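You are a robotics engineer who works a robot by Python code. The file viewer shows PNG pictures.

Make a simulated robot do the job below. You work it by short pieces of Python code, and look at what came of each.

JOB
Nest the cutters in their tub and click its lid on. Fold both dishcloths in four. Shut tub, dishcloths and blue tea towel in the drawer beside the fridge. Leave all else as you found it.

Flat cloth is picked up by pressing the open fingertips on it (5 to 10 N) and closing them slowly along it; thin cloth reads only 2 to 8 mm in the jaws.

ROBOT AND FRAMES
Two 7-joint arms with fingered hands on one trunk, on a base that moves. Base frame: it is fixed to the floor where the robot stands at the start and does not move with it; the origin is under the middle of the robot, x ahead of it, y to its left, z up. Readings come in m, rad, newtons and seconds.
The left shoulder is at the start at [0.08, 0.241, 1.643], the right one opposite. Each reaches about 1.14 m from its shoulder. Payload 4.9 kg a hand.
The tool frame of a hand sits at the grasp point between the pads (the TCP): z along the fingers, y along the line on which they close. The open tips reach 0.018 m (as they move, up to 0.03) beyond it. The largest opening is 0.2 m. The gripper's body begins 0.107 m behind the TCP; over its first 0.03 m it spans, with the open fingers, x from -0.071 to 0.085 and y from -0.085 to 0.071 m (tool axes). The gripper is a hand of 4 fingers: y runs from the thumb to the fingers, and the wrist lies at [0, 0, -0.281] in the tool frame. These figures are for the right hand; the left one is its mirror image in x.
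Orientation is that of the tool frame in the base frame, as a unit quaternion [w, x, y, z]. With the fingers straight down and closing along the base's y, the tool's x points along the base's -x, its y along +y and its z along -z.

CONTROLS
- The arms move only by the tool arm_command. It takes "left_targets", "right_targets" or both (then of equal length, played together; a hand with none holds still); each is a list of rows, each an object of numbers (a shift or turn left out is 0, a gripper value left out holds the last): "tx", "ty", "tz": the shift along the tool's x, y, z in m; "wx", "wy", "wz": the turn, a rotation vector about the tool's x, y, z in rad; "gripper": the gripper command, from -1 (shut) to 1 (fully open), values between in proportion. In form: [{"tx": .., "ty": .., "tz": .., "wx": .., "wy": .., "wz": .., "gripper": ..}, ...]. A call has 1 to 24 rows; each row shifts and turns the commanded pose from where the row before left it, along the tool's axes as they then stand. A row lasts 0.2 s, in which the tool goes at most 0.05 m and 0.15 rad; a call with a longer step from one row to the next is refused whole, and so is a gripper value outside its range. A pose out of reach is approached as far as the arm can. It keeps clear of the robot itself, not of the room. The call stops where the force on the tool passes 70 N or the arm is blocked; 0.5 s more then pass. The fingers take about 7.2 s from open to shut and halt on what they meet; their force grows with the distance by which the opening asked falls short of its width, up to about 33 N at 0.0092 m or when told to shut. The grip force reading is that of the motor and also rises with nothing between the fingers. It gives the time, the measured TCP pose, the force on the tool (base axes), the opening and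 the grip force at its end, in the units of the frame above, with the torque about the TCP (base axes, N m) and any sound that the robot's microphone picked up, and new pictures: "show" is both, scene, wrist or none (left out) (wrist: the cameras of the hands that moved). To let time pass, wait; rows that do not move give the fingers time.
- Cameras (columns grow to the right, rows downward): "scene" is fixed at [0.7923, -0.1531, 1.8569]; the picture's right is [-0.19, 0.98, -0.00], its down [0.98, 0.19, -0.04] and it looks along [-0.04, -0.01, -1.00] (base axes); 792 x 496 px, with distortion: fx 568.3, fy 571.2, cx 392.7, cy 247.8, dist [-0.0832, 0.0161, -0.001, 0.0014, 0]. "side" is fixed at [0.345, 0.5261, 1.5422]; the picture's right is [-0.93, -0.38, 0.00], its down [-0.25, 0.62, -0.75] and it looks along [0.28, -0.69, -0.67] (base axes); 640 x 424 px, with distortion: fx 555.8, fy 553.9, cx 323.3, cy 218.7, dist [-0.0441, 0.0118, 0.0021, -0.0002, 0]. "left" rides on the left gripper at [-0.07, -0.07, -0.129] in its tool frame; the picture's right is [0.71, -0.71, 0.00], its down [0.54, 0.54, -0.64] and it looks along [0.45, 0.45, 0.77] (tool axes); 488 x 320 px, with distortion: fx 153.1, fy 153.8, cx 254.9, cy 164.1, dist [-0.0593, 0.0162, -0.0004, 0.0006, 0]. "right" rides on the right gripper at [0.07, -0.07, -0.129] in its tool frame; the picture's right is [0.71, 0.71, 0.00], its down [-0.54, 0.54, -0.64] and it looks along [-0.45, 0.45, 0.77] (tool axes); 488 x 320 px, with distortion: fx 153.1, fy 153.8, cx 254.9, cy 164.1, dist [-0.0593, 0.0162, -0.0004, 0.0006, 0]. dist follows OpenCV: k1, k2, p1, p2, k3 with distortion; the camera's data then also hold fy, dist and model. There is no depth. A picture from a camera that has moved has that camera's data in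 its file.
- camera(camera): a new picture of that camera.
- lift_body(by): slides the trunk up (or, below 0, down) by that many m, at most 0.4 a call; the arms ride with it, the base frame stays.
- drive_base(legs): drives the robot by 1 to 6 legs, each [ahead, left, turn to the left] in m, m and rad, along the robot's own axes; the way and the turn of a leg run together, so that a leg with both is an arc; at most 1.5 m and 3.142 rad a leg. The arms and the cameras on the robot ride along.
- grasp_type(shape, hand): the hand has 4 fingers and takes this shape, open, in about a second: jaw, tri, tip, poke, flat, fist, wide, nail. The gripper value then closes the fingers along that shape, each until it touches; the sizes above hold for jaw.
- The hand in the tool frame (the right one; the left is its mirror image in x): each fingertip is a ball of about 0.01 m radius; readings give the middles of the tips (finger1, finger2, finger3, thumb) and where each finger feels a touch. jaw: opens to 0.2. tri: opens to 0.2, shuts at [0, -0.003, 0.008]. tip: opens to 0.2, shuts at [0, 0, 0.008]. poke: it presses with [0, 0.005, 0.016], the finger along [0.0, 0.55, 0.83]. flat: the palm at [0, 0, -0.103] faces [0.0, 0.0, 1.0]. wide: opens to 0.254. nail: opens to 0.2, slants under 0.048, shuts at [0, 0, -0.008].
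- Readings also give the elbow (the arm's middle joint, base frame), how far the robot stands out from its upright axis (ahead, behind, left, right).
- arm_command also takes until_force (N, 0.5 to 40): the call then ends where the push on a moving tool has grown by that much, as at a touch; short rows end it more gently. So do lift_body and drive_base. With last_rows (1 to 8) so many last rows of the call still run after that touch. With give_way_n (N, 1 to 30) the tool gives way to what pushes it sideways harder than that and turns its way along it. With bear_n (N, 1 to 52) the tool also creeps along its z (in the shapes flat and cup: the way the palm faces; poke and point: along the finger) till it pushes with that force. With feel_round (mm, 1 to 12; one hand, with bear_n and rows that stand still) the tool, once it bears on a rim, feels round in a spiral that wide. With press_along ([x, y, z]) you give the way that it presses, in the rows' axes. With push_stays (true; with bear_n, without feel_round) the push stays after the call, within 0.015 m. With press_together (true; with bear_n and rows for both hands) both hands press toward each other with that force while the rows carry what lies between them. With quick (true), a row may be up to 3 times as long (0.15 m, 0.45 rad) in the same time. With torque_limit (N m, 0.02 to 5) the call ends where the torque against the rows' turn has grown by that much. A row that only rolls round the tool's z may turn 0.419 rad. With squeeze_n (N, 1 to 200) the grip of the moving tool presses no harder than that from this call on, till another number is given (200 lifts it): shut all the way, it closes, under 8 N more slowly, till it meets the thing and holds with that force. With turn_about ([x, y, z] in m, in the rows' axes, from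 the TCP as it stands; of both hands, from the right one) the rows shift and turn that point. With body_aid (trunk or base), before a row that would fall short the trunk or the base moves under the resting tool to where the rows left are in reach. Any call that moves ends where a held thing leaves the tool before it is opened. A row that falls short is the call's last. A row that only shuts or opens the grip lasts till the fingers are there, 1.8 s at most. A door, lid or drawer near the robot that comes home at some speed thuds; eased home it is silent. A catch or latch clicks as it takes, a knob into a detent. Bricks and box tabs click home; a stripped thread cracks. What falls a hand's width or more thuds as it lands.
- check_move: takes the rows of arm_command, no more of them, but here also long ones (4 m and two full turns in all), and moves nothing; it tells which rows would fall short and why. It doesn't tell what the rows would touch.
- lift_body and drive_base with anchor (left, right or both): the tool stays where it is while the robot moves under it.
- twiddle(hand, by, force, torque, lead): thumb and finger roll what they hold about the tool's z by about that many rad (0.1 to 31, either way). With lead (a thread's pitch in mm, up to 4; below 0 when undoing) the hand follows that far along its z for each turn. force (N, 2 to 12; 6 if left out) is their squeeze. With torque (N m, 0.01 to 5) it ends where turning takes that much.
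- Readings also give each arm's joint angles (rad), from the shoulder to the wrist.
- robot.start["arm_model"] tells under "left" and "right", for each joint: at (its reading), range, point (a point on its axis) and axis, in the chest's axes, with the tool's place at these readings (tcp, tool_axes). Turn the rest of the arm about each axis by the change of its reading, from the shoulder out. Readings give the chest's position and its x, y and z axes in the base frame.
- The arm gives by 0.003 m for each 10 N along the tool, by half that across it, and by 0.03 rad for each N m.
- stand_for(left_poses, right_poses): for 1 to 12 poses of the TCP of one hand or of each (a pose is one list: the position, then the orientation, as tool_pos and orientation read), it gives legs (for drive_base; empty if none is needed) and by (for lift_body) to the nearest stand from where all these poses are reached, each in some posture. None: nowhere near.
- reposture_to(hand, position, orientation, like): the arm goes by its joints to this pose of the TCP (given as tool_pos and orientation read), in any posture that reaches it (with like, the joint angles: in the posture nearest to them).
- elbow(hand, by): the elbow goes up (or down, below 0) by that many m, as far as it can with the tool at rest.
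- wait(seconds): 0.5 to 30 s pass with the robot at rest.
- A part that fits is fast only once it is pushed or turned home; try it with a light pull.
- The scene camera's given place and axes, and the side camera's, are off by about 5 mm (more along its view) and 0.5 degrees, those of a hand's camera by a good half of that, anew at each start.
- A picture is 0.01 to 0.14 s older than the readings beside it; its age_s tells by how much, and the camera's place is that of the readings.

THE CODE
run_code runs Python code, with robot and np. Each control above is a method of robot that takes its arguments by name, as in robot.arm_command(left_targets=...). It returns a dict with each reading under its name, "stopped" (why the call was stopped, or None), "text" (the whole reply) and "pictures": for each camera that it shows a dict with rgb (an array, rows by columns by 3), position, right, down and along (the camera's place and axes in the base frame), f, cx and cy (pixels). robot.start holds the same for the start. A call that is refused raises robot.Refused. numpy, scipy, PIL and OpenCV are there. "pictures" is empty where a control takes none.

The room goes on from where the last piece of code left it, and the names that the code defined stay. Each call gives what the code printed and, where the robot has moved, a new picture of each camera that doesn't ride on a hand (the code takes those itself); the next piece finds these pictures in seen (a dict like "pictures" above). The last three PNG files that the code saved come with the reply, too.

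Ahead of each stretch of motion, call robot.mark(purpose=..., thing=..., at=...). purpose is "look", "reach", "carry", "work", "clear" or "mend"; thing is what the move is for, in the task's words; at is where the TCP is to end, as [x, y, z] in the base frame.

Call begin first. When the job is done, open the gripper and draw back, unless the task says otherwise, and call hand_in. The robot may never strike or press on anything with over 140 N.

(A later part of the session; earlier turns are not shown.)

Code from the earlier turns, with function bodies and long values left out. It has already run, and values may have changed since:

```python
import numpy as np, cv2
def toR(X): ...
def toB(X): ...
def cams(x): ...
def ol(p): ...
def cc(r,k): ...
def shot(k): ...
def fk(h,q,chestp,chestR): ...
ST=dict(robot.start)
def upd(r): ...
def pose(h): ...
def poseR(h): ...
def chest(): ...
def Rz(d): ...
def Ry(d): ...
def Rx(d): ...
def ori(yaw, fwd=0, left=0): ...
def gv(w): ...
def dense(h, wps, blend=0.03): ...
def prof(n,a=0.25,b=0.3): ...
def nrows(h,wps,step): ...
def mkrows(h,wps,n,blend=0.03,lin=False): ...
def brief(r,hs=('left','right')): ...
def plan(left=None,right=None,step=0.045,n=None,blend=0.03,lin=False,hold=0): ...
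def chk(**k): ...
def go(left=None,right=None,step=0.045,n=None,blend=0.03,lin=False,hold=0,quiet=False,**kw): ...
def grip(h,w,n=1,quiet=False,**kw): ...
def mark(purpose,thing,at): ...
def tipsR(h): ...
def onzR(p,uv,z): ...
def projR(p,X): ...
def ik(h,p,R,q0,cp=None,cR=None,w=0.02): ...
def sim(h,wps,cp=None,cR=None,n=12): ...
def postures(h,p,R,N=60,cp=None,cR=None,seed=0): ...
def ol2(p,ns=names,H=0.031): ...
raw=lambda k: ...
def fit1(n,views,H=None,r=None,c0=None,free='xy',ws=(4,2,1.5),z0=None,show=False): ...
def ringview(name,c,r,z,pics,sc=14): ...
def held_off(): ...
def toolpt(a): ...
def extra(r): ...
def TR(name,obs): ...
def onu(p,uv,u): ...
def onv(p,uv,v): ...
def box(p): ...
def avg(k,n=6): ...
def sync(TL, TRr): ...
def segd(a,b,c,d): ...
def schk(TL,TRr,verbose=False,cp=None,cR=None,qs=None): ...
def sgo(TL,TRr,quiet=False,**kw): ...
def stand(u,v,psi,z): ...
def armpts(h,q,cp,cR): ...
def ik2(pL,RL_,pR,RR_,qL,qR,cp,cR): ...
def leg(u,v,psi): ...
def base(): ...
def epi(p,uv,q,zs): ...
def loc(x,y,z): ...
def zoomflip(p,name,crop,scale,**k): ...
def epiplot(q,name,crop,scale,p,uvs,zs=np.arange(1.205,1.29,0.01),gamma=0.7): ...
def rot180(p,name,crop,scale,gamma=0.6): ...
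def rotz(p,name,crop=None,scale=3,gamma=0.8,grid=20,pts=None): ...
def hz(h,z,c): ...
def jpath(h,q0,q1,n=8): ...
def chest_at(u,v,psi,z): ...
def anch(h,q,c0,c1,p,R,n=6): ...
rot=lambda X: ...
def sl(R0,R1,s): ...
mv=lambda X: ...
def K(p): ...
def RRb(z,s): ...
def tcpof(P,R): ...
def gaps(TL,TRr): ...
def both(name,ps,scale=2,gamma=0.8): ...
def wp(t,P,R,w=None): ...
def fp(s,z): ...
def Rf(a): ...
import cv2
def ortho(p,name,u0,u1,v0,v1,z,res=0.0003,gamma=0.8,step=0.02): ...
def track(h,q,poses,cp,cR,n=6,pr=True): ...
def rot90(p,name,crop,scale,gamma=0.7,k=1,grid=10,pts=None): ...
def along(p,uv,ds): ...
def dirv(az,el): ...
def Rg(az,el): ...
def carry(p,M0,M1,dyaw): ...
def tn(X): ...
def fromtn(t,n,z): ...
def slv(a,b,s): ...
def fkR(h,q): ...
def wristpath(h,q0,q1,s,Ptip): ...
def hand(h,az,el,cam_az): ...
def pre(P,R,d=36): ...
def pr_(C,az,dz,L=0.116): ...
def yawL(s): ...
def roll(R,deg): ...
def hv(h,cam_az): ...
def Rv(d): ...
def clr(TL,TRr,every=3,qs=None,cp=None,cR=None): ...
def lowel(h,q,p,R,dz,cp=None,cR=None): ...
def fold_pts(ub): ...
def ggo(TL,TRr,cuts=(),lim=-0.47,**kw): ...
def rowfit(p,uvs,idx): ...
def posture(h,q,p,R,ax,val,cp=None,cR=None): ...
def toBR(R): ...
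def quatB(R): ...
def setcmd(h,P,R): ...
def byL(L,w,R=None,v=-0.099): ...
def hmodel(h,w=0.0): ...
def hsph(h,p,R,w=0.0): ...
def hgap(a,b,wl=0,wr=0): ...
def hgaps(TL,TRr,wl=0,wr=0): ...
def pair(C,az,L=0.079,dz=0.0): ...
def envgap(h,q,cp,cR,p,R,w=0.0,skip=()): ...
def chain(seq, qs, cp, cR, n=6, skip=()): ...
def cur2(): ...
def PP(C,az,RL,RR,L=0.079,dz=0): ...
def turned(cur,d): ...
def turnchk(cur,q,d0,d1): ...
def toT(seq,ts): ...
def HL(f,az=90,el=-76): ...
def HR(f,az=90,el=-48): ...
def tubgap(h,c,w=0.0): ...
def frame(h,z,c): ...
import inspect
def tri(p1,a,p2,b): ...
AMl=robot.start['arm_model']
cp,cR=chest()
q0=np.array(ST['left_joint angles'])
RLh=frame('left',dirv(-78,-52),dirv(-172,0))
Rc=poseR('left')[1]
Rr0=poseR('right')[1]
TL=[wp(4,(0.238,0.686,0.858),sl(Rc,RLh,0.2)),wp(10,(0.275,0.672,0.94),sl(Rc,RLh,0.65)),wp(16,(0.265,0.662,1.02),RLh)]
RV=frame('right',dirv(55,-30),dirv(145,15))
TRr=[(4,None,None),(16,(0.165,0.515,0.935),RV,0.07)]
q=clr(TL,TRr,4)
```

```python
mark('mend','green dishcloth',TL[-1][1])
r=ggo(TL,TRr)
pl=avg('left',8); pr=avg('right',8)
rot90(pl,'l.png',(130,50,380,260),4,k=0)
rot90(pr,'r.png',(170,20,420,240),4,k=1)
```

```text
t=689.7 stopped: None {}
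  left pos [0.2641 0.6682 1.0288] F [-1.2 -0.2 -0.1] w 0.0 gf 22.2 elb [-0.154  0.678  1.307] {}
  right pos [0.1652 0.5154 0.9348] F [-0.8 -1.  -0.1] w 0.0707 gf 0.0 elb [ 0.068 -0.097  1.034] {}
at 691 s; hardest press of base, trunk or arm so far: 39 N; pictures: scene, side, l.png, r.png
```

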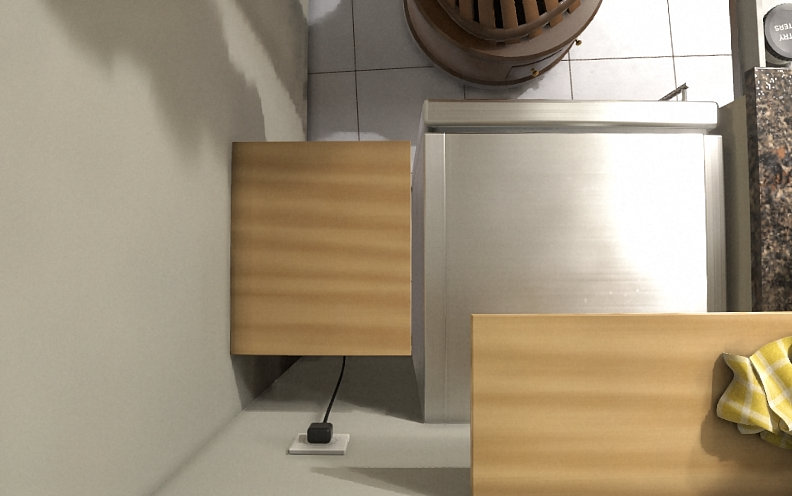

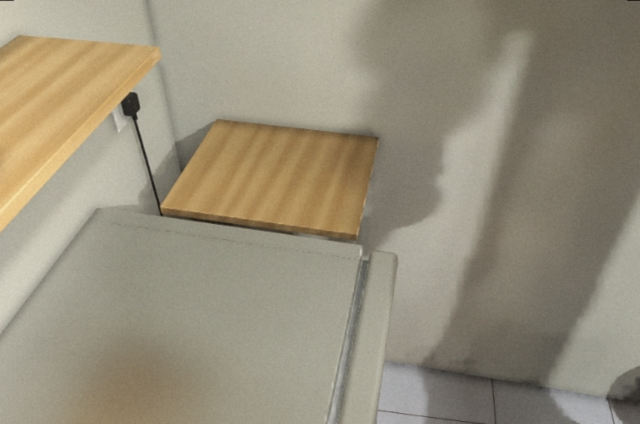

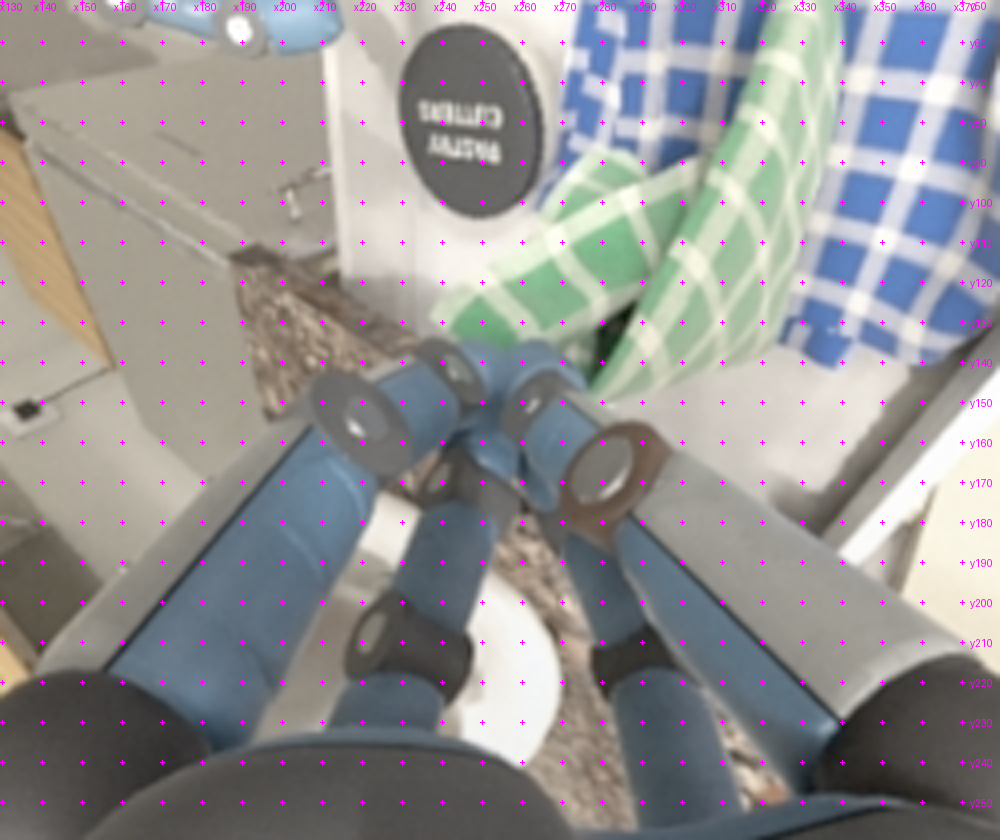

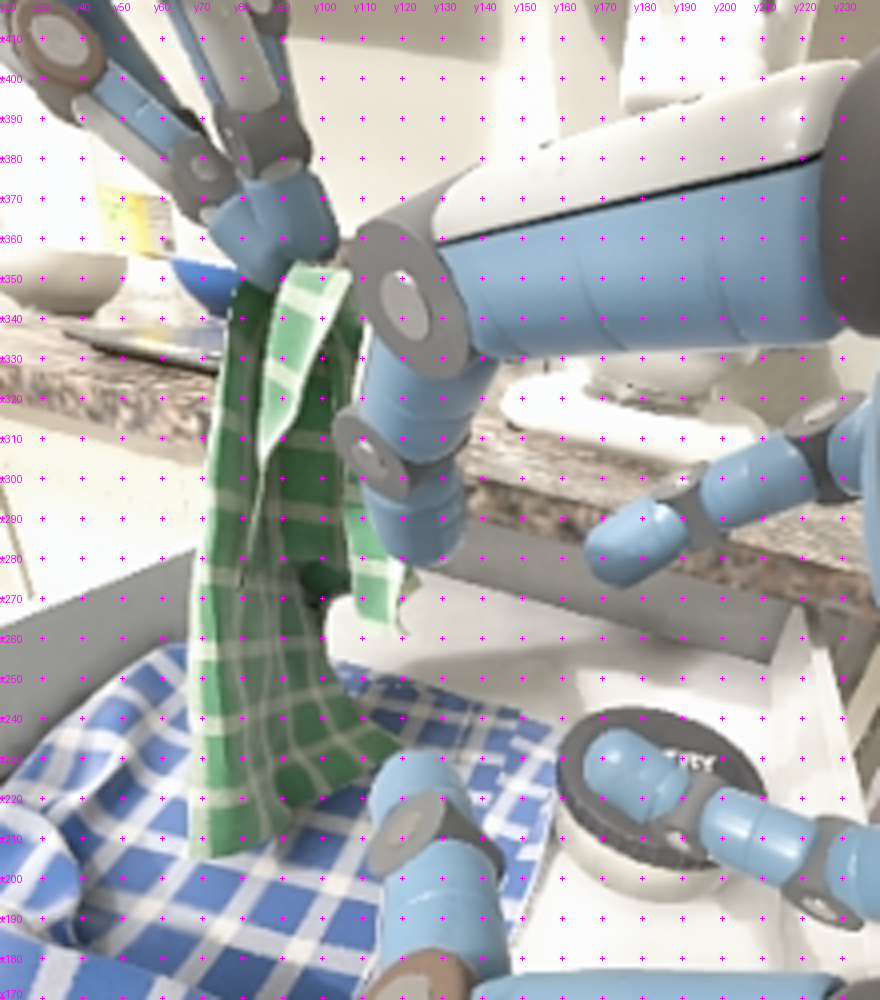

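```python
rot90(pl,'l.png',(220,0,380,170),6,k=0)
rot90(pr,'r.png',(195,50,375,145),6,k=1,gamma=0.55)
print(toR(pl['position']),toR(pr['position']))
```

```text
[0.152  0.7286 1.1261] [0.0315 0.4895 1.0176]
at 691 s; hardest press of base, trunk or arm so far: 39 N; pictures: l.png, r.png
```

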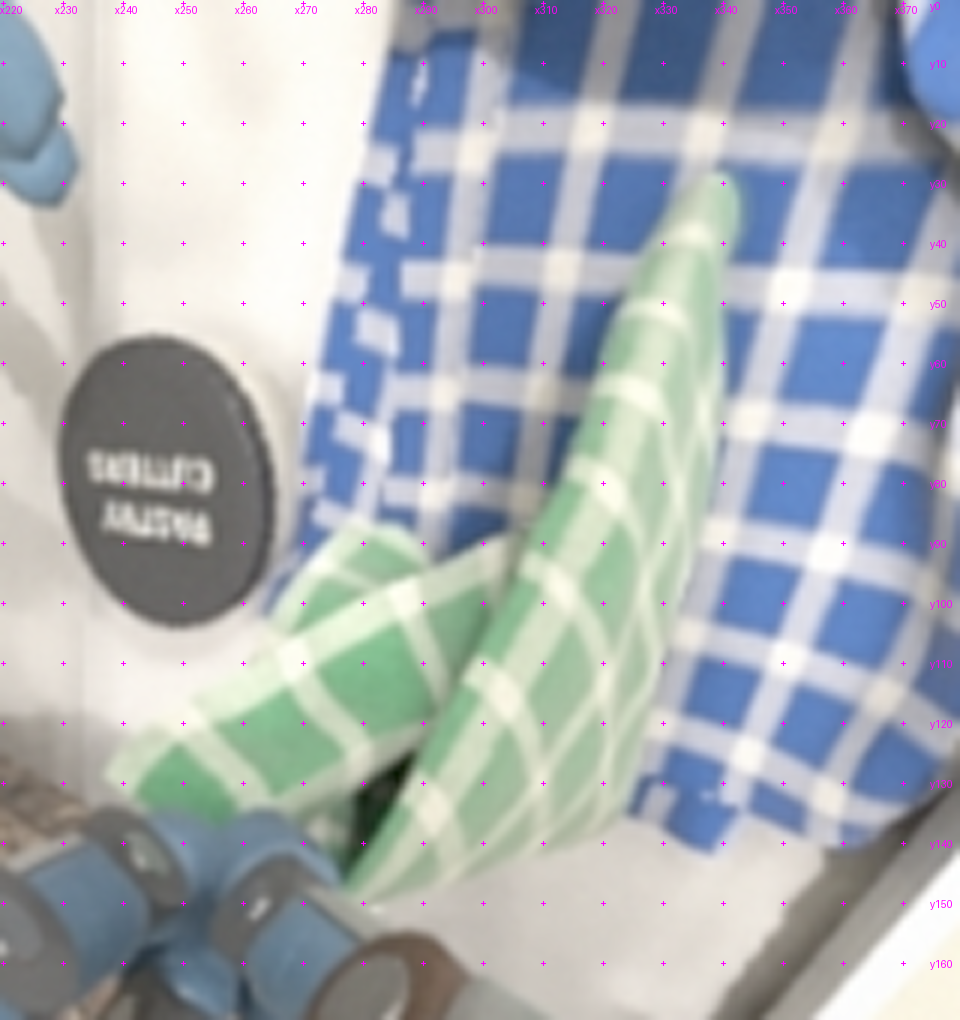

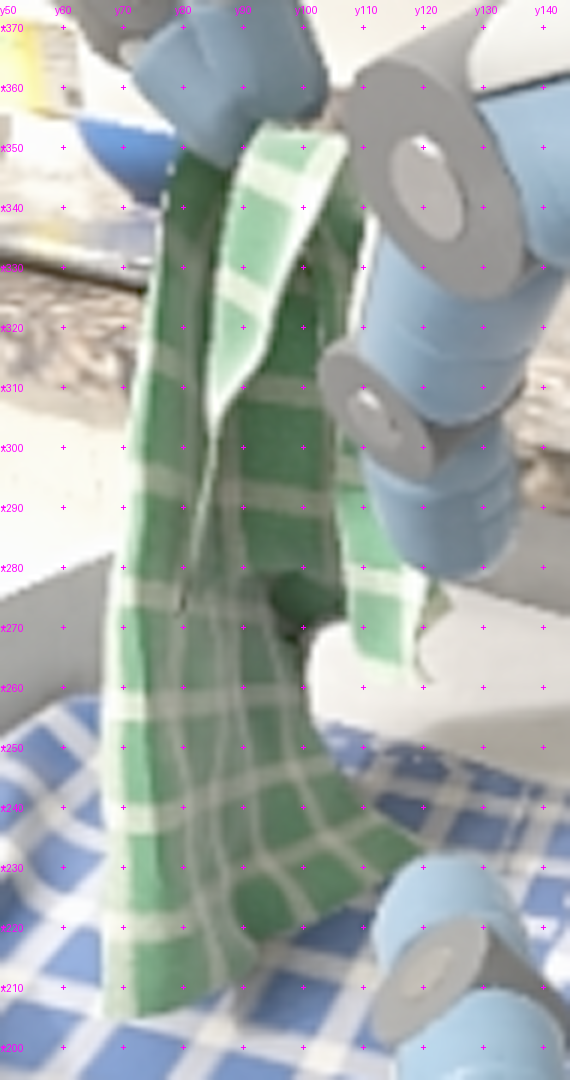

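```python
for n,a,b in (('botcrease',(339,29),(205.5,69)),('e1',(252,119),(342,100)),('e2',(269,109),(323,94)),('e3',(287,98),(304,85)),('e4',(304,89),(288,82)),('alt e2',(252,119),(323,94)),('alt e3',(269,109),(304,85)),('alt e4',(287,98),(288,82)),('alt D',(304,89),(273,80)),('A?',(276,88),(261,121)),('A2',(285,87),(262,112))):
    print(n,tri(pl,a,pr,b))
def ray(p,uv,zs):
    return [np.round(onzR(p,uv,z),3).tolist() for z in zs]
for uv in ((273,80),(261,121),(275,124),(263,108),(231,119)):
    print(uv,[(np.round(onzR(pr,uv,z),3).tolist(),np.round(projR(pl,onzR(pr,uv,z))).tolist()) for z in ((0.89,0.87,0.85,0.83) if uv[0]>240 else (0.78,))])
```

```text
botcrease (array([0.1622, 0.642 , 0.8023]), 0.0006)
e1 (array([0.2463, 0.6355, 0.998 ]), 0.0009)
e2 (array([0.24  , 0.6413, 0.9722]), 0.0002)
e3 (array([0.2301, 0.6497, 0.945 ]), 0.0026)
e4 (array([0.2246, 0.6561, 0.9181]), 0.0032)
alt e2 (array([0.2461, 0.6356, 0.9808]), 0.024)
alt e3 (array([0.2368, 0.6425, 0.9537]), 0.0285)
alt e4 (array([0.2301, 0.6477, 0.9256]), 0.0208)
alt D (array([0.225 , 0.6541, 0.8969]), 0.0124)
A? (array([0.2492, 0.5964, 0.8782]), 0.0055)
A2 (array([0.2434, 0.6115, 0.8775]), 0.0032)
Traceback (most recent call last):
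  File "code332", line 7, in <module>
    print(uv,[(np.round(onzR(pr,uv,z),3).tolist(),np.round(projR(pl,onzR(pr,uv,z))).tolist()) for z in ((0.89,0.87,0.85,0.83) if uv[0]>240 else (0.78,))])
                        ~~~~^^^^^^^^^
TypeError: ray() missing 1 required positional argument: 'zs'
at 691 s; hardest press of base, trunk or arm so far: 39 N; pictures: none, as the robot has not moved
```

```python
import dis,types
users=[k for k,v in globals().items() if isinstance(v,types.FunctionType) and 'ray' in v.__code__.co_names]
print(users)
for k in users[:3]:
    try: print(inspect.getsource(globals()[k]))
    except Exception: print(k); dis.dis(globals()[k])
print({k:(v if k!='rgb' else None) for k,v in pl.items()})
```

```text
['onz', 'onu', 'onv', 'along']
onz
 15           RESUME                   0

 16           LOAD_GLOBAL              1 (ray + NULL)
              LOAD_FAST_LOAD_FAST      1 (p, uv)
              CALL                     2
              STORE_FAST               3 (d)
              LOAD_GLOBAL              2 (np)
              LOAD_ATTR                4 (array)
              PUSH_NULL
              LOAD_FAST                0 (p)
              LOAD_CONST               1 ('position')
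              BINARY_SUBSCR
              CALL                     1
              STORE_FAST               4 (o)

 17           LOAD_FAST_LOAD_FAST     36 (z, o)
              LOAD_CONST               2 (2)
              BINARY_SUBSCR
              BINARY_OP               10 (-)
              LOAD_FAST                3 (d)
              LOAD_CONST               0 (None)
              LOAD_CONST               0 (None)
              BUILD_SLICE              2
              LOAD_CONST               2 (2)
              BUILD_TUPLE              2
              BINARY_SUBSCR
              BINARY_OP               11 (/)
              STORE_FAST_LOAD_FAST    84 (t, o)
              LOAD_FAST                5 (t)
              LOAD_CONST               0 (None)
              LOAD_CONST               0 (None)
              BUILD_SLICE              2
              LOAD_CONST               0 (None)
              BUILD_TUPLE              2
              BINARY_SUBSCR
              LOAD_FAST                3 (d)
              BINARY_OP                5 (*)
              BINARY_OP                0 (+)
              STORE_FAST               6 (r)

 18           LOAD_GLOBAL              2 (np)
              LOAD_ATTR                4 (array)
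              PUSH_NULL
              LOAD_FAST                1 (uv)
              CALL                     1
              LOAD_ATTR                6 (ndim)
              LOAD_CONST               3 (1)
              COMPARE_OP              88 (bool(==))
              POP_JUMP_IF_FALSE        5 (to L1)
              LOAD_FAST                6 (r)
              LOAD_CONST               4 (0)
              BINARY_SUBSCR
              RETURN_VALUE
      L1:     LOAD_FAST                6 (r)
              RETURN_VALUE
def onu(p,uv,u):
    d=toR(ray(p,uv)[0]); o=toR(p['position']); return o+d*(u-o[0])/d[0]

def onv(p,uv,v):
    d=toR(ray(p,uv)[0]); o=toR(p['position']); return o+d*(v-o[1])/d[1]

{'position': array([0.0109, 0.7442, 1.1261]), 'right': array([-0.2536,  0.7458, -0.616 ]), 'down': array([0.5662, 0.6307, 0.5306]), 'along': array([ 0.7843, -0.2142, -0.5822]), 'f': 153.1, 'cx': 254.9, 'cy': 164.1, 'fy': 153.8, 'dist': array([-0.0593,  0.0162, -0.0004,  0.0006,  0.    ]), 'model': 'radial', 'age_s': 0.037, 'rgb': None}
at 691 s; hardest press of base, trunk or arm so far: 39 N; pictures: none, as the robot has not moved
```

```python
def ray(p,uv):
    uv=np.array(uv,float).reshape(-1,1,2)
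    Km=np.array([[p['f'],0,p['cx']],[0,p.get('fy',p['f']),p['cy']],[0,0,1.]])
    n=cv2.undistortPointsIter(uv,Km,np.array(p.get('dist',[0]*5),float),None,None,(cv2.TERM_CRITERIA_COUNT|cv2.TERM_CRITERIA_EPS,50,1e-9)).reshape(-1,2) if hasattr(cv2,'undistortPointsIter') else cv2.undistortPoints(uv,Km,np.array(p['dist'],float)).reshape(-1,2)
    d=n[:,:1]*np.array(p['right'])+n[:,1:]*np.array(p['down'])+np.array(p['along'])
    return d/np.linalg.norm(d,axis=1,keepdims=True)
print(tri(pl,(269,109),pr,(323,94)), projR(pl,onzR(pl,(339,29),0.8)))
for uv in ((273,80),(261,121),(275,124),(263,108),(231,119)):
    print(uv,[(np.round(onzR(pr,uv,z),3).tolist(),np.round(projR(pl,onzR(pr,uv,z))).tolist()) for z in ((0.90,0.885,0.87,0.85) if uv[0]>240 else (0.78,))])
```

```text
(array([0.24  , 0.6413, 0.9722]), 0.0002) [339.  29.]
(273, 80) [([0.212, 0.649, 0.9], [307.0, 75.0]), ([0.235, 0.67, 0.885], [318.0, 95.0]), ([0.258, 0.69, 0.87], [328.0, 111.0]), ([0.288, 0.717, 0.85], [339.0, 130.0])]
(261, 121) [([0.212, 0.58, 0.9], [266.0, 62.0]), ([0.235, 0.591, 0.885], [275.0, 78.0]), ([0.258, 0.603, 0.87], [282.0, 92.0]), ([0.288, 0.618, 0.85], [290.0, 108.0])]
(275, 124) [([0.257, 0.598, 0.9], [270.0, 95.0]), ([0.286, 0.612, 0.885], [278.0, 111.0]), ([0.315, 0.626, 0.87], [285.0, 125.0]), ([0.353, 0.644, 0.85], [292.0, 140.0])]
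(263, 108) [([0.207, 0.598, 0.9], [277.0, 61.0]), ([0.229, 0.612, 0.885], [286.0, 79.0]), ([0.252, 0.626, 0.87], [294.0, 93.0]), ([0.282, 0.645, 0.85], [303.0, 110.0])]
(231, 119) [([0.274, 0.614, 0.78], [305.0, 91.0])]
at 691 s; hardest press of base, trunk or arm so far: 39 N; pictures: none, as the robot has not moved
```

```python
import linecache
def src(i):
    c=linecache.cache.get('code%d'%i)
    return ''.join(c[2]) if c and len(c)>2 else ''
import re
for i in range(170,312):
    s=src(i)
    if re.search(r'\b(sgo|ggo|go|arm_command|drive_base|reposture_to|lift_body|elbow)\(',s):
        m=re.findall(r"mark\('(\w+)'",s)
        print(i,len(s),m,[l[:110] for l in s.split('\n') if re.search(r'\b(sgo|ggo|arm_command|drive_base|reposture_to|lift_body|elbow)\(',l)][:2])
```

```text
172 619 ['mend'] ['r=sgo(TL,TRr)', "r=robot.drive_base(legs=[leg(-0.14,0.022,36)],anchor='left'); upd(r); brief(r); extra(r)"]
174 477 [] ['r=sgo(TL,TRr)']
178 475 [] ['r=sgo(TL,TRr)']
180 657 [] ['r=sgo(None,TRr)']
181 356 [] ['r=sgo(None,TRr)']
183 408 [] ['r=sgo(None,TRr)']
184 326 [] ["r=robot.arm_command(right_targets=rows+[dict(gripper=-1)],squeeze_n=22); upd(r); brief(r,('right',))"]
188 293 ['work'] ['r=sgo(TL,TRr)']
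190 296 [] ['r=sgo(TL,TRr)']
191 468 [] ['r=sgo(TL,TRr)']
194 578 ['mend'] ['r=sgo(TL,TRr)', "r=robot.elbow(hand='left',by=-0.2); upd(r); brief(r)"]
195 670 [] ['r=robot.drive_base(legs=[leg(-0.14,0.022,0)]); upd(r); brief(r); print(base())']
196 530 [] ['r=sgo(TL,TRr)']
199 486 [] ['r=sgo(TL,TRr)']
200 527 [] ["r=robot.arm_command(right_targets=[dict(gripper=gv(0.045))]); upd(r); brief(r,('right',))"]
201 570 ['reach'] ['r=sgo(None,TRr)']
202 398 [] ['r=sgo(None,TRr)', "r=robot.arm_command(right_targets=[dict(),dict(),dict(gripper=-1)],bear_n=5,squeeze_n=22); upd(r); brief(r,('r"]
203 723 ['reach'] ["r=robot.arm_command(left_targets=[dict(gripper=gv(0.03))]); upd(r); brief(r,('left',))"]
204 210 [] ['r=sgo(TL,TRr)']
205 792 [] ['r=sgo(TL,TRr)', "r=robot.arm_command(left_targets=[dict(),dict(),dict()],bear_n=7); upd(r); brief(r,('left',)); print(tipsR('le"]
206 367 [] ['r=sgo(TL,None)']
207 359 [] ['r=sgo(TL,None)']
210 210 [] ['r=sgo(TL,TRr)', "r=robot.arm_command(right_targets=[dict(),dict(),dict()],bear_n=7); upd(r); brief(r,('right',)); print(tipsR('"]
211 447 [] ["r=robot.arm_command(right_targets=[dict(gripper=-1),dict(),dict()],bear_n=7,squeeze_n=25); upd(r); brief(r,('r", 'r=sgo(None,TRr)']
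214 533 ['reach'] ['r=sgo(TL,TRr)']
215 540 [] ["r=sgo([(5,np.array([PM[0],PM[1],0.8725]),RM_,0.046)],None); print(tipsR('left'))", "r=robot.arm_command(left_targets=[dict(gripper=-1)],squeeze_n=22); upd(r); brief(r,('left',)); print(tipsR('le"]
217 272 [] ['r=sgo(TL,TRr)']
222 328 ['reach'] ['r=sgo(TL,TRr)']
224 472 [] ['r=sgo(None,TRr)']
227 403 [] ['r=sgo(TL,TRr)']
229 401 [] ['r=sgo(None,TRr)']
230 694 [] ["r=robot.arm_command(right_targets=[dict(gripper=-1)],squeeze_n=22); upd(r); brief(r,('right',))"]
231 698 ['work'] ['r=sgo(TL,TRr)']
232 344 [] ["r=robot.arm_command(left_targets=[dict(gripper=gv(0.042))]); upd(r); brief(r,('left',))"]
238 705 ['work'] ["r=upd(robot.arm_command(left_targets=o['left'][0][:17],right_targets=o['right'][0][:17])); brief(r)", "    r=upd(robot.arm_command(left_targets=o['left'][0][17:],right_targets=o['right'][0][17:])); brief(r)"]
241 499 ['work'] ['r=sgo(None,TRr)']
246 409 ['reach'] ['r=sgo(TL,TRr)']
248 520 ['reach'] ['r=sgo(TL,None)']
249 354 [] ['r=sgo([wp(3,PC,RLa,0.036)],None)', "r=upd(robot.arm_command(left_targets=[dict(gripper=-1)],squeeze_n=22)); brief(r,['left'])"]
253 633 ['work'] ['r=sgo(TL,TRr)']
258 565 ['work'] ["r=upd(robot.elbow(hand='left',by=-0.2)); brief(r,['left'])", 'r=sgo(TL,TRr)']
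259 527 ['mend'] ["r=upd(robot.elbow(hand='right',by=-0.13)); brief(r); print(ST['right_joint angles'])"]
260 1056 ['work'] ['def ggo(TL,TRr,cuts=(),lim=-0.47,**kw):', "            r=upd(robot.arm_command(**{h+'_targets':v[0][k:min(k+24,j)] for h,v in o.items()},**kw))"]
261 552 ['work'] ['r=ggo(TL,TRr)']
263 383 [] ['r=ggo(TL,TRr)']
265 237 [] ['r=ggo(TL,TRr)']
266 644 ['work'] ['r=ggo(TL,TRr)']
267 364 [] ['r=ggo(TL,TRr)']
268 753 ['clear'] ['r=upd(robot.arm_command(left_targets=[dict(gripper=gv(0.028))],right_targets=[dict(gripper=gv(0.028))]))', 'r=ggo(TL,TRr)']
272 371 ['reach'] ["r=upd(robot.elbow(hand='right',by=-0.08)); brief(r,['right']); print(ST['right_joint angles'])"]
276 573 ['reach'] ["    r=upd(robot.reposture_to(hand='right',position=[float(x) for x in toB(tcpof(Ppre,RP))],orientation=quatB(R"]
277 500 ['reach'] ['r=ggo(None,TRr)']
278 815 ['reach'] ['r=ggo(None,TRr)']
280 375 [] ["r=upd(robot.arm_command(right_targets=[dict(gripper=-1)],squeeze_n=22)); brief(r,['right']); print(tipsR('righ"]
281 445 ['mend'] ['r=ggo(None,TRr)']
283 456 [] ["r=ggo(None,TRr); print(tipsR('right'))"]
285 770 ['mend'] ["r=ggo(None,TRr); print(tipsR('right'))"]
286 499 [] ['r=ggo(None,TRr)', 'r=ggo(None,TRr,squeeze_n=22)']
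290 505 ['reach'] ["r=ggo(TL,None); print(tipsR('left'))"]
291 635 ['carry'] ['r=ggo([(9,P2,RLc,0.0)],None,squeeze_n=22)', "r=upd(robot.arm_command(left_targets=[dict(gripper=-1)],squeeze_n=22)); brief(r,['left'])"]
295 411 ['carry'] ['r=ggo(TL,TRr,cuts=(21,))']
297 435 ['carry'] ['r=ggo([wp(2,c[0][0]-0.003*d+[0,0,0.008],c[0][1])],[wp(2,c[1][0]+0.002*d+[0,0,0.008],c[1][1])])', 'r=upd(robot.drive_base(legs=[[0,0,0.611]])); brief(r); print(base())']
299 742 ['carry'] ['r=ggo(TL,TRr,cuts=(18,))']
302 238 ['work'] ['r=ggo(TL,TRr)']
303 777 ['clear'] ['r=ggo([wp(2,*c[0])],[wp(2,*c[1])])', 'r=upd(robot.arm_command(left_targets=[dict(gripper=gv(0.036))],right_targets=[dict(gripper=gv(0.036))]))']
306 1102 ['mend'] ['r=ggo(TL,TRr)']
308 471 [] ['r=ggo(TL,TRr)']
at 691 s; hardest press of base, trunk or arm so far: 39 N; pictures: none, as the robot has not moved
```

```python
RZ=frame('right',dirv(72,-24),dirv(162,0))
Pz=np.array([0.252,0.648,0.962])
TRr=[wp(9,Pz-0.062*RZ[:,2]+[0,0,-0.008],RZ,0.075)]
schk(None,TRr); print(hgaps(None,TRr,0,0.075)); q=clr(None,TRr,3)
print(hgap(poseR('left'),(tcpof(Pz,RZ),RZ),0,0.075))
mark('mend','green dishcloth',TRr[-1][1])
r=ggo(None,TRr)
pl=avg('left',8); pr=avg('right',8)
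rot90(pl,'l.png',(200,10,360,170),6,k=0)
rot90(pr,'r.png',(190,50,350,190),6,k=1,gamma=0.55)
```

```text
right 9 max step 0.018 0.077
['every row is in reach']
[0.127, 0.119, 0.107, 0.093, 0.079, 0.064, 0.05, 0.042, 0.039]
3  r [-1.4 -0.   0.4  1.8 -0.6 -0.9  1.7] e0.00 el [ 0.07 -0.09  1.03] wr [0.06 0.32 1.08] |
6  r [-1.3  0.   0.5  1.8 -0.4 -0.7  1.2] e0.00 el [ 0.07 -0.08  1.04] wr [0.12 0.33 1.09] |
9  r [-1.2  0.   0.5  1.8 -0.2 -0.7  0.9] e0.00 el [ 0.07 -0.06  1.04] wr [0.15 0.34 1.1 ] |
0.011327136733883539
t=693.6 stopped: None {}
  right pos [0.2319 0.5849 0.984 ] F [-0.2 -1.2  0.8] w 0.0754 gf 0.0 elb [ 0.069 -0.065  1.037] {}
at 694 s; hardest press of base, trunk or arm so far: 39 N; pictures: scene, side, l.png, r.png
```

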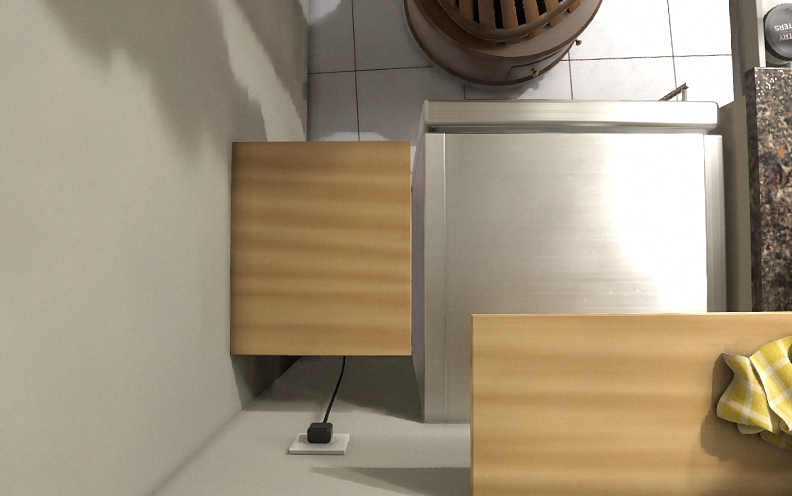

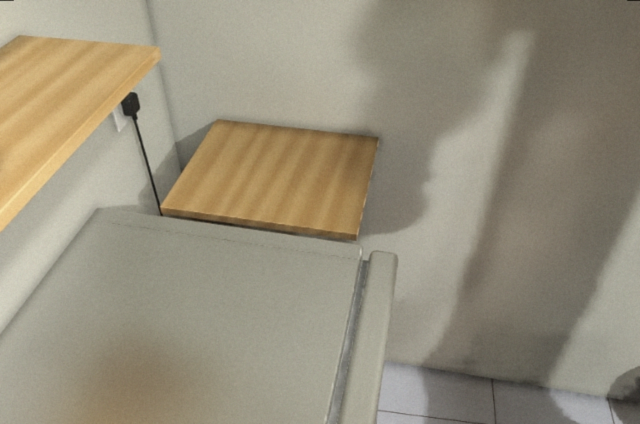

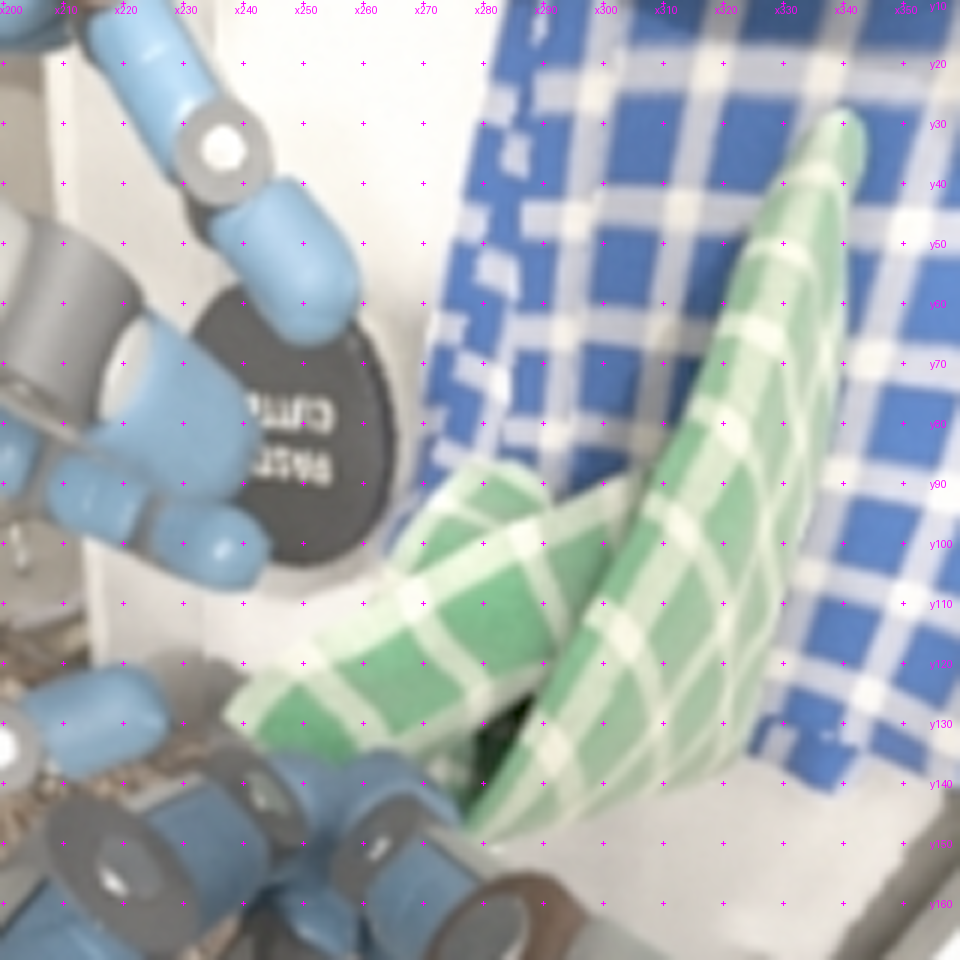

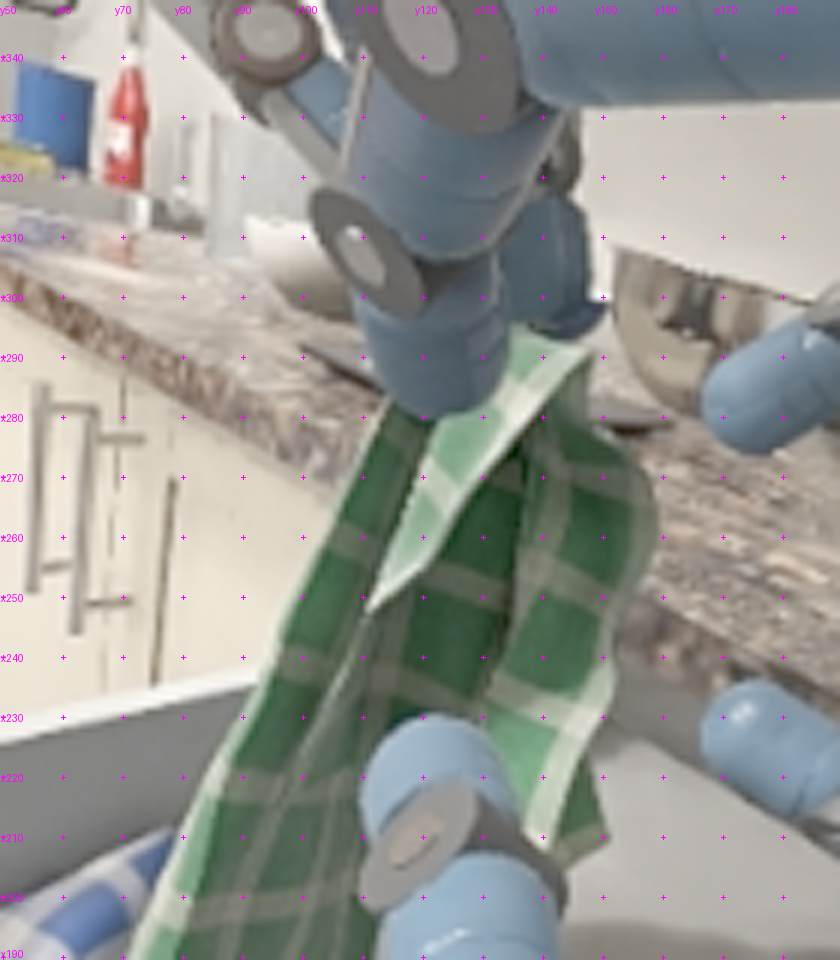

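```python
def campose(h,p,R,like):
    pos={'left':[-0.07,-0.07,-0.129],'right':[0.07,-0.07,-0.129]}[h]
    pn,Rn=poseR(h); d=dict(like)
    for k in ('right','down','along'): d[k]=toB(R@(Rn.T@toR(like[k])))
    d['position']=toB(p+R@(Rn.T@(toR(like['position'])-pn))); return d
pr0=campose('right',np.array([0.1652,0.5154,0.9348]),RV,pr)
for n,a,b in (('k6c0',(284,137),(342,100)),('k7c0',(266,126),(323,94)),('k8c0',(249,112),(304,85))): print(n,tri(pr,a,pr0,b))
for n,uv in (('peak',(291,147)),('o1',(279,147)),('o2',(269,157)),('o3',(249,152)),('o4',(231,149)),('o5',(212,141)),('tip',(210,151)),('o3c1',(255,139)),('o4c1',(235,134))):
    print(n,[(np.round(X,3).tolist(),np.round(projR(pr0,X)).tolist(),np.round(projR(pl,X)).tolist()) for X in along(pr,uv,(0.19,0.21,0.23,0.25))])
```

```text
k6c0 (array([0.2559, 0.6421, 0.9984]), 0.0017)
k7c0 (array([0.2504, 0.6496, 0.9707]), 0.0016)
k8c0 (array([0.2433, 0.6629, 0.94  ]), 0.0019)
peak [([[0.25, 0.624, 1.013]], [[352.0, 108.0]], [[236.0, 123.0]]), ([[0.266, 0.637, 1.011]], [[351.0, 106.0]], [[245.0, 138.0]]), ([[0.281, 0.65, 1.008]], [[350.0, 105.0]], [[253.0, 151.0]]), ([[0.296, 0.662, 1.006]], [[349.0, 103.0]], [[260.0, 164.0]])]
o1 [([[0.251, 0.621, 0.999]], [[341.0, 111.0]], [[241.0, 118.0]]), ([[0.266, 0.633, 0.995]], [[339.0, 109.0]], [[250.0, 131.0]]), ([[0.282, 0.645, 0.992]], [[338.0, 108.0]], [[258.0, 144.0]]), ([[0.297, 0.657, 0.988]], [[337.0, 106.0]], [[265.0, 155.0]])]
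o2 [([[0.258, 0.607, 0.991]], [[333.0, 121.0]], [[238.0, 116.0]]), ([[0.274, 0.618, 0.986]], [[331.0, 120.0]], [[246.0, 129.0]]), ([[0.29, 0.629, 0.981]], [[330.0, 119.0]], [[253.0, 140.0]]), ([[0.306, 0.64, 0.977]], [[328.0, 118.0]], [[259.0, 151.0]])]
o3 [([[0.252, 0.603, 0.966]], [[315.0, 122.0]], [[248.0, 105.0]]), ([[0.267, 0.613, 0.959]], [[312.0, 120.0]], [[255.0, 116.0]]), ([[0.283, 0.624, 0.952]], [[311.0, 119.0]], [[262.0, 126.0]]), ([[0.298, 0.634, 0.945]], [[309.0, 118.0]], [[269.0, 136.0]])]
o4 [([[0.245, 0.596, 0.946]], [[299.0, 123.0]], [[253.0, 95.0]]), ([[0.26, 0.606, 0.937]], [[297.0, 122.0]], [[261.0, 105.0]]), ([[0.275, 0.615, 0.927]], [[295.0, 121.0]], [[268.0, 114.0]]), ([[0.29, 0.625, 0.918]], [[293.0, 120.0]], [[274.0, 122.0]])]
o5 [([[0.233, 0.592, 0.926]], [[284.0, 121.0]], [[261.0, 82.0]]), ([[0.246, 0.601, 0.914]], [[281.0, 120.0]], [[268.0, 91.0]]), ([[0.26, 0.61, 0.903]], [[279.0, 119.0]], [[275.0, 100.0]]), ([[0.273, 0.62, 0.891]], [[277.0, 118.0]], [[282.0, 107.0]])]
tip [([[0.24, 0.582, 0.926]], [[284.0, 129.0]], [[255.0, 85.0]]), ([[0.254, 0.59, 0.915]], [[281.0, 128.0]], [[262.0, 94.0]]), ([[0.268, 0.598, 0.903]], [[279.0, 127.0]], [[268.0, 102.0]]), ([[0.282, 0.606, 0.892]], [[277.0, 126.0]], [[274.0, 109.0]])]
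o3c1 [([[0.243, 0.617, 0.97]], [[318.0, 110.0]], [[255.0, 103.0]]), ([[0.257, 0.629, 0.963]], [[316.0, 108.0]], [[264.0, 115.0]]), ([[0.272, 0.641, 0.956]], [[314.0, 106.0]], [[272.0, 126.0]]), ([[0.286, 0.653, 0.949]], [[313.0, 105.0]], [[279.0, 136.0]])]
o4c1 [([[0.234, 0.611, 0.947]], [[300.0, 110.0]], [[263.0, 91.0]]), ([[0.248, 0.623, 0.937]], [[298.0, 109.0]], [[271.0, 102.0]]), ([[0.262, 0.634, 0.928]], [[296.0, 107.0]], [[279.0, 111.0]]), ([[0.275, 0.645, 0.919]], [[294.0, 106.0]], [[286.0, 120.0]])]
at 694 s; hardest press of base, trunk or arm so far: 39 N; pictures: none, as the robot has not moved
```

```python
RZ=frame('right',dirv(64,-7),dirv(154,0))
Pz=np.array([0.2545,0.654,0.962])
TRr=[wp(5,Pz-0.05*RZ[:,2],RZ,0.095),wp(10,Pz,RZ,0.095)]
schk(None,TRr); print(hgaps(None,TRr,0,0.095)); q=clr(None,TRr,5)
print([round(hgap(poseR('left'),(tcpof(Pz,RZ),RZ),0,w),3) for w in (0.095,0.07,0.05,0.02)],envgap('right',q['right'],cp,cR,tcpof(Pz,RZ),RZ,0.095))
```

```text
right 10 max step 0.014 0.097
['every row is in reach']
[0.039, 0.04, 0.041, 0.042, 0.04, 0.034, 0.024, 0.016, 0.011, 0.008]
5  r [-1.3  0.   0.4  1.6 -1.2 -0.4  2. ] e0.00 el [ 0.06 -0.06  1.04] wr [0.11 0.35 1.  ] |
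10  r [-1.2  0.2  0.5  1.4 -1.3 -0.3  2. ] e0.00 el [ 0.05 -0.01  1.05] wr [0.13 0.39 1.  ] |
[0.008, 0.012, 0.015, 0.02] ((0.088, 'counter'), array([ 0.051 , -0.0111,  1.0479]))
at 694 s; hardest press of base, trunk or arm so far: 39 N; pictures: scene, side
```

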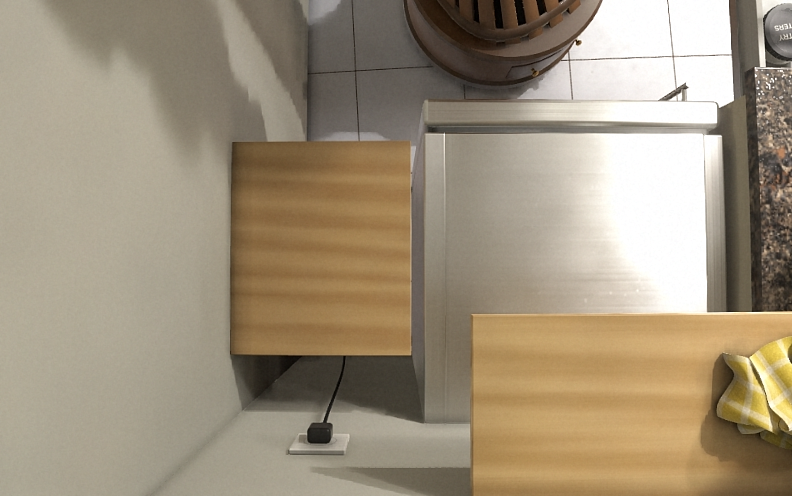

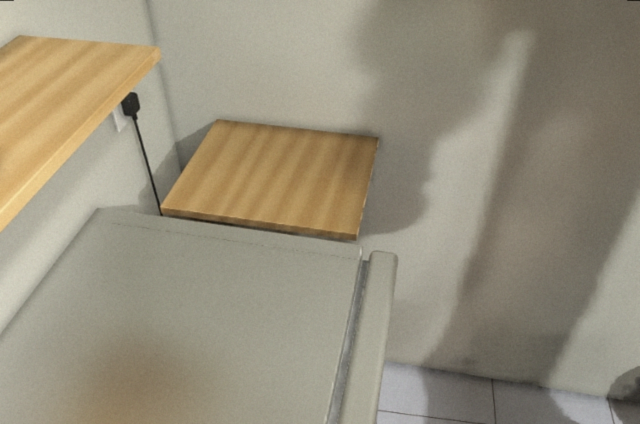

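```python
RZ=frame('right',dirv(65,-10),dirv(155,0))
TRr=[wp(5,Pz-0.05*RZ[:,2],RZ,0.095),wp(10,Pz,RZ,0.095)]
mark('mend','green dishcloth',TRr[-1][1])
r=ggo(None,TRr)
pl=avg('left',8); pr=avg('right',8)
print(tipsR('right'))
rot90(pl,'l.png',(200,10,360,170),6,k=0)
rot90(pr,'r.png',(170,70,350,210),5.5,k=1,gamma=0.55)
```

```text
t=695.9 stopped: None {}
  right pos [0.2498 0.6445 0.9634] F [-0.3 -0.6  2. ] w 0.0948 gf 0.0 elb [ 0.049 -0.016  1.046] {}
[[0.219  0.6758 1.0016]
 [0.2934 0.6407 1.0011]
 [0.2869 0.6291 0.9218]
 [0.2127 0.6618 0.9218]]
at 696 s; hardest press of base, trunk or arm so far: 39 N; pictures: scene, side, l.png, r.png
```

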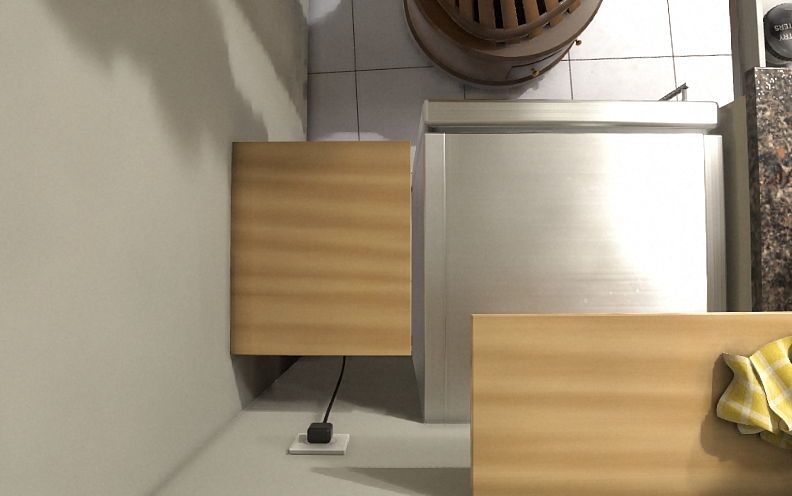

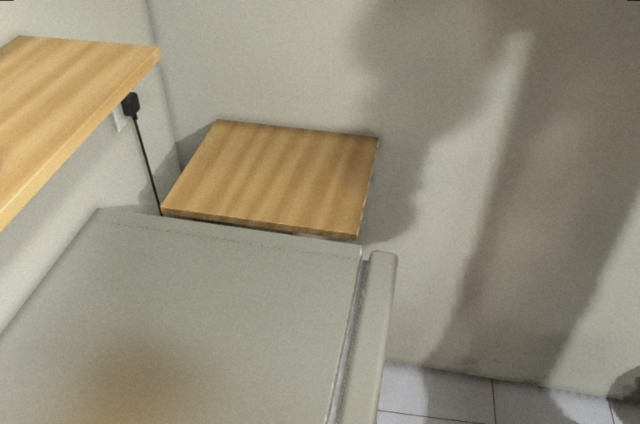

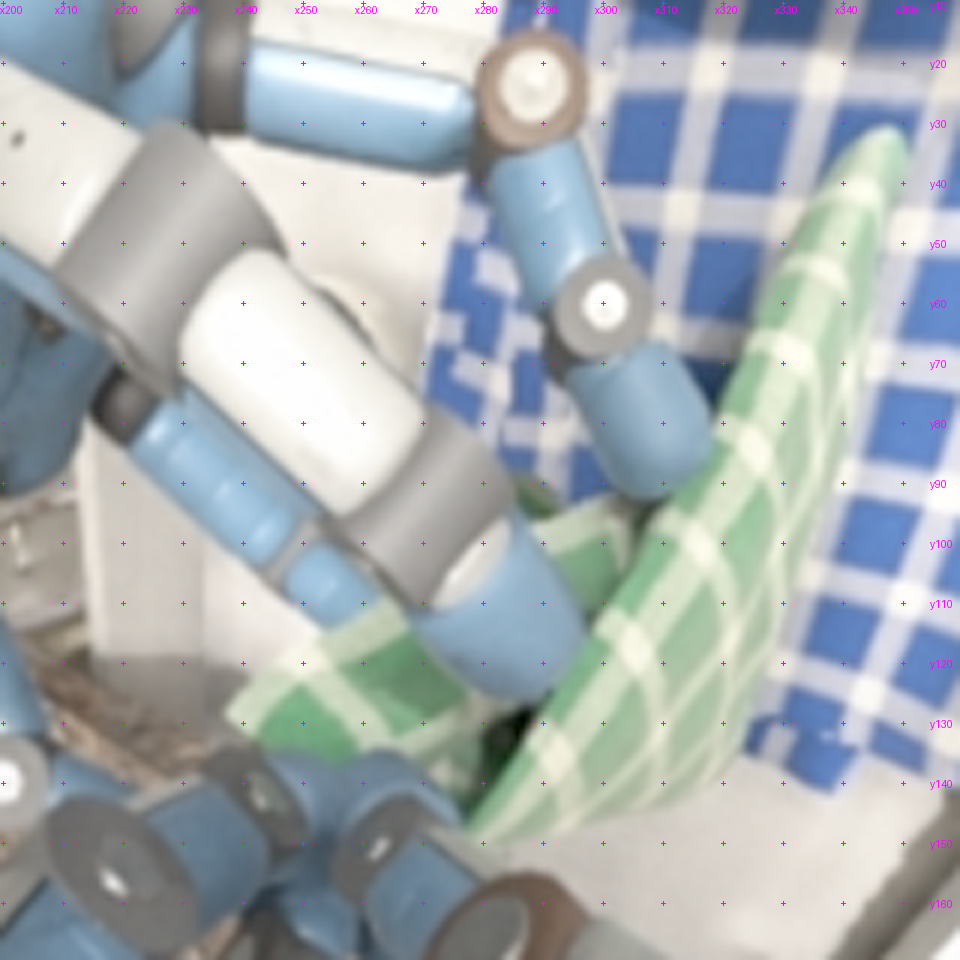

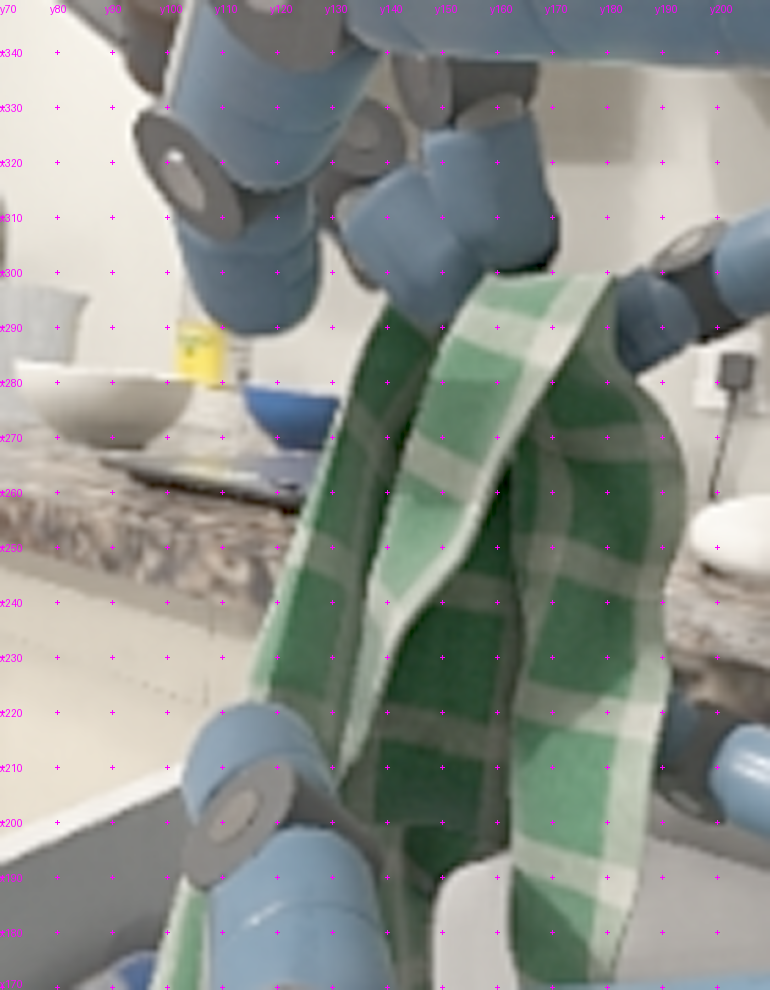

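```python
RZ2=frame('right',dirv(50,-10),dirv(140,0))
TRr=[wp(7,(0.2555,0.658,0.961),sl(RZ,RZ2,0.8),0.056),wp(14,(0.252,0.651,0.959),RZ2,0.022)]
schk(None,TRr); print(hgaps(None,TRr,0,0.07))
r=ggo(None,TRr)
pl=avg('left',8); pr=avg('right',8)
print(tipsR('right'))
rot90(pl,'l.png',(200,10,360,170),6,k=0)
rot90(pr,'r.png',(140,80,330,220),5.2,k=1,gamma=0.55)
```

```text
right 14 max step 0.002 0.042
['every row is in reach']
[0.012, 0.011, 0.01, 0.009, 0.009, 0.009, 0.008, 0.009, 0.009, 0.01, 0.011, 0.011, 0.012, 0.012]
t=699.6 stopped: None {}
  right pos [0.2454 0.643  0.9615] F [2.7 0.7 4.2] w 0.0277 gf 21.8 elb [0.02  0.018 1.058] {}
[[0.2398 0.6503 0.968 ]
 [0.2549 0.6386 0.9684]
 [0.2516 0.6361 0.9557]
 [0.2396 0.6495 0.9529]]
at 700 s; hardest press of base, trunk or arm so far: 39 N; pictures: scene, side, l.png, r.png
```

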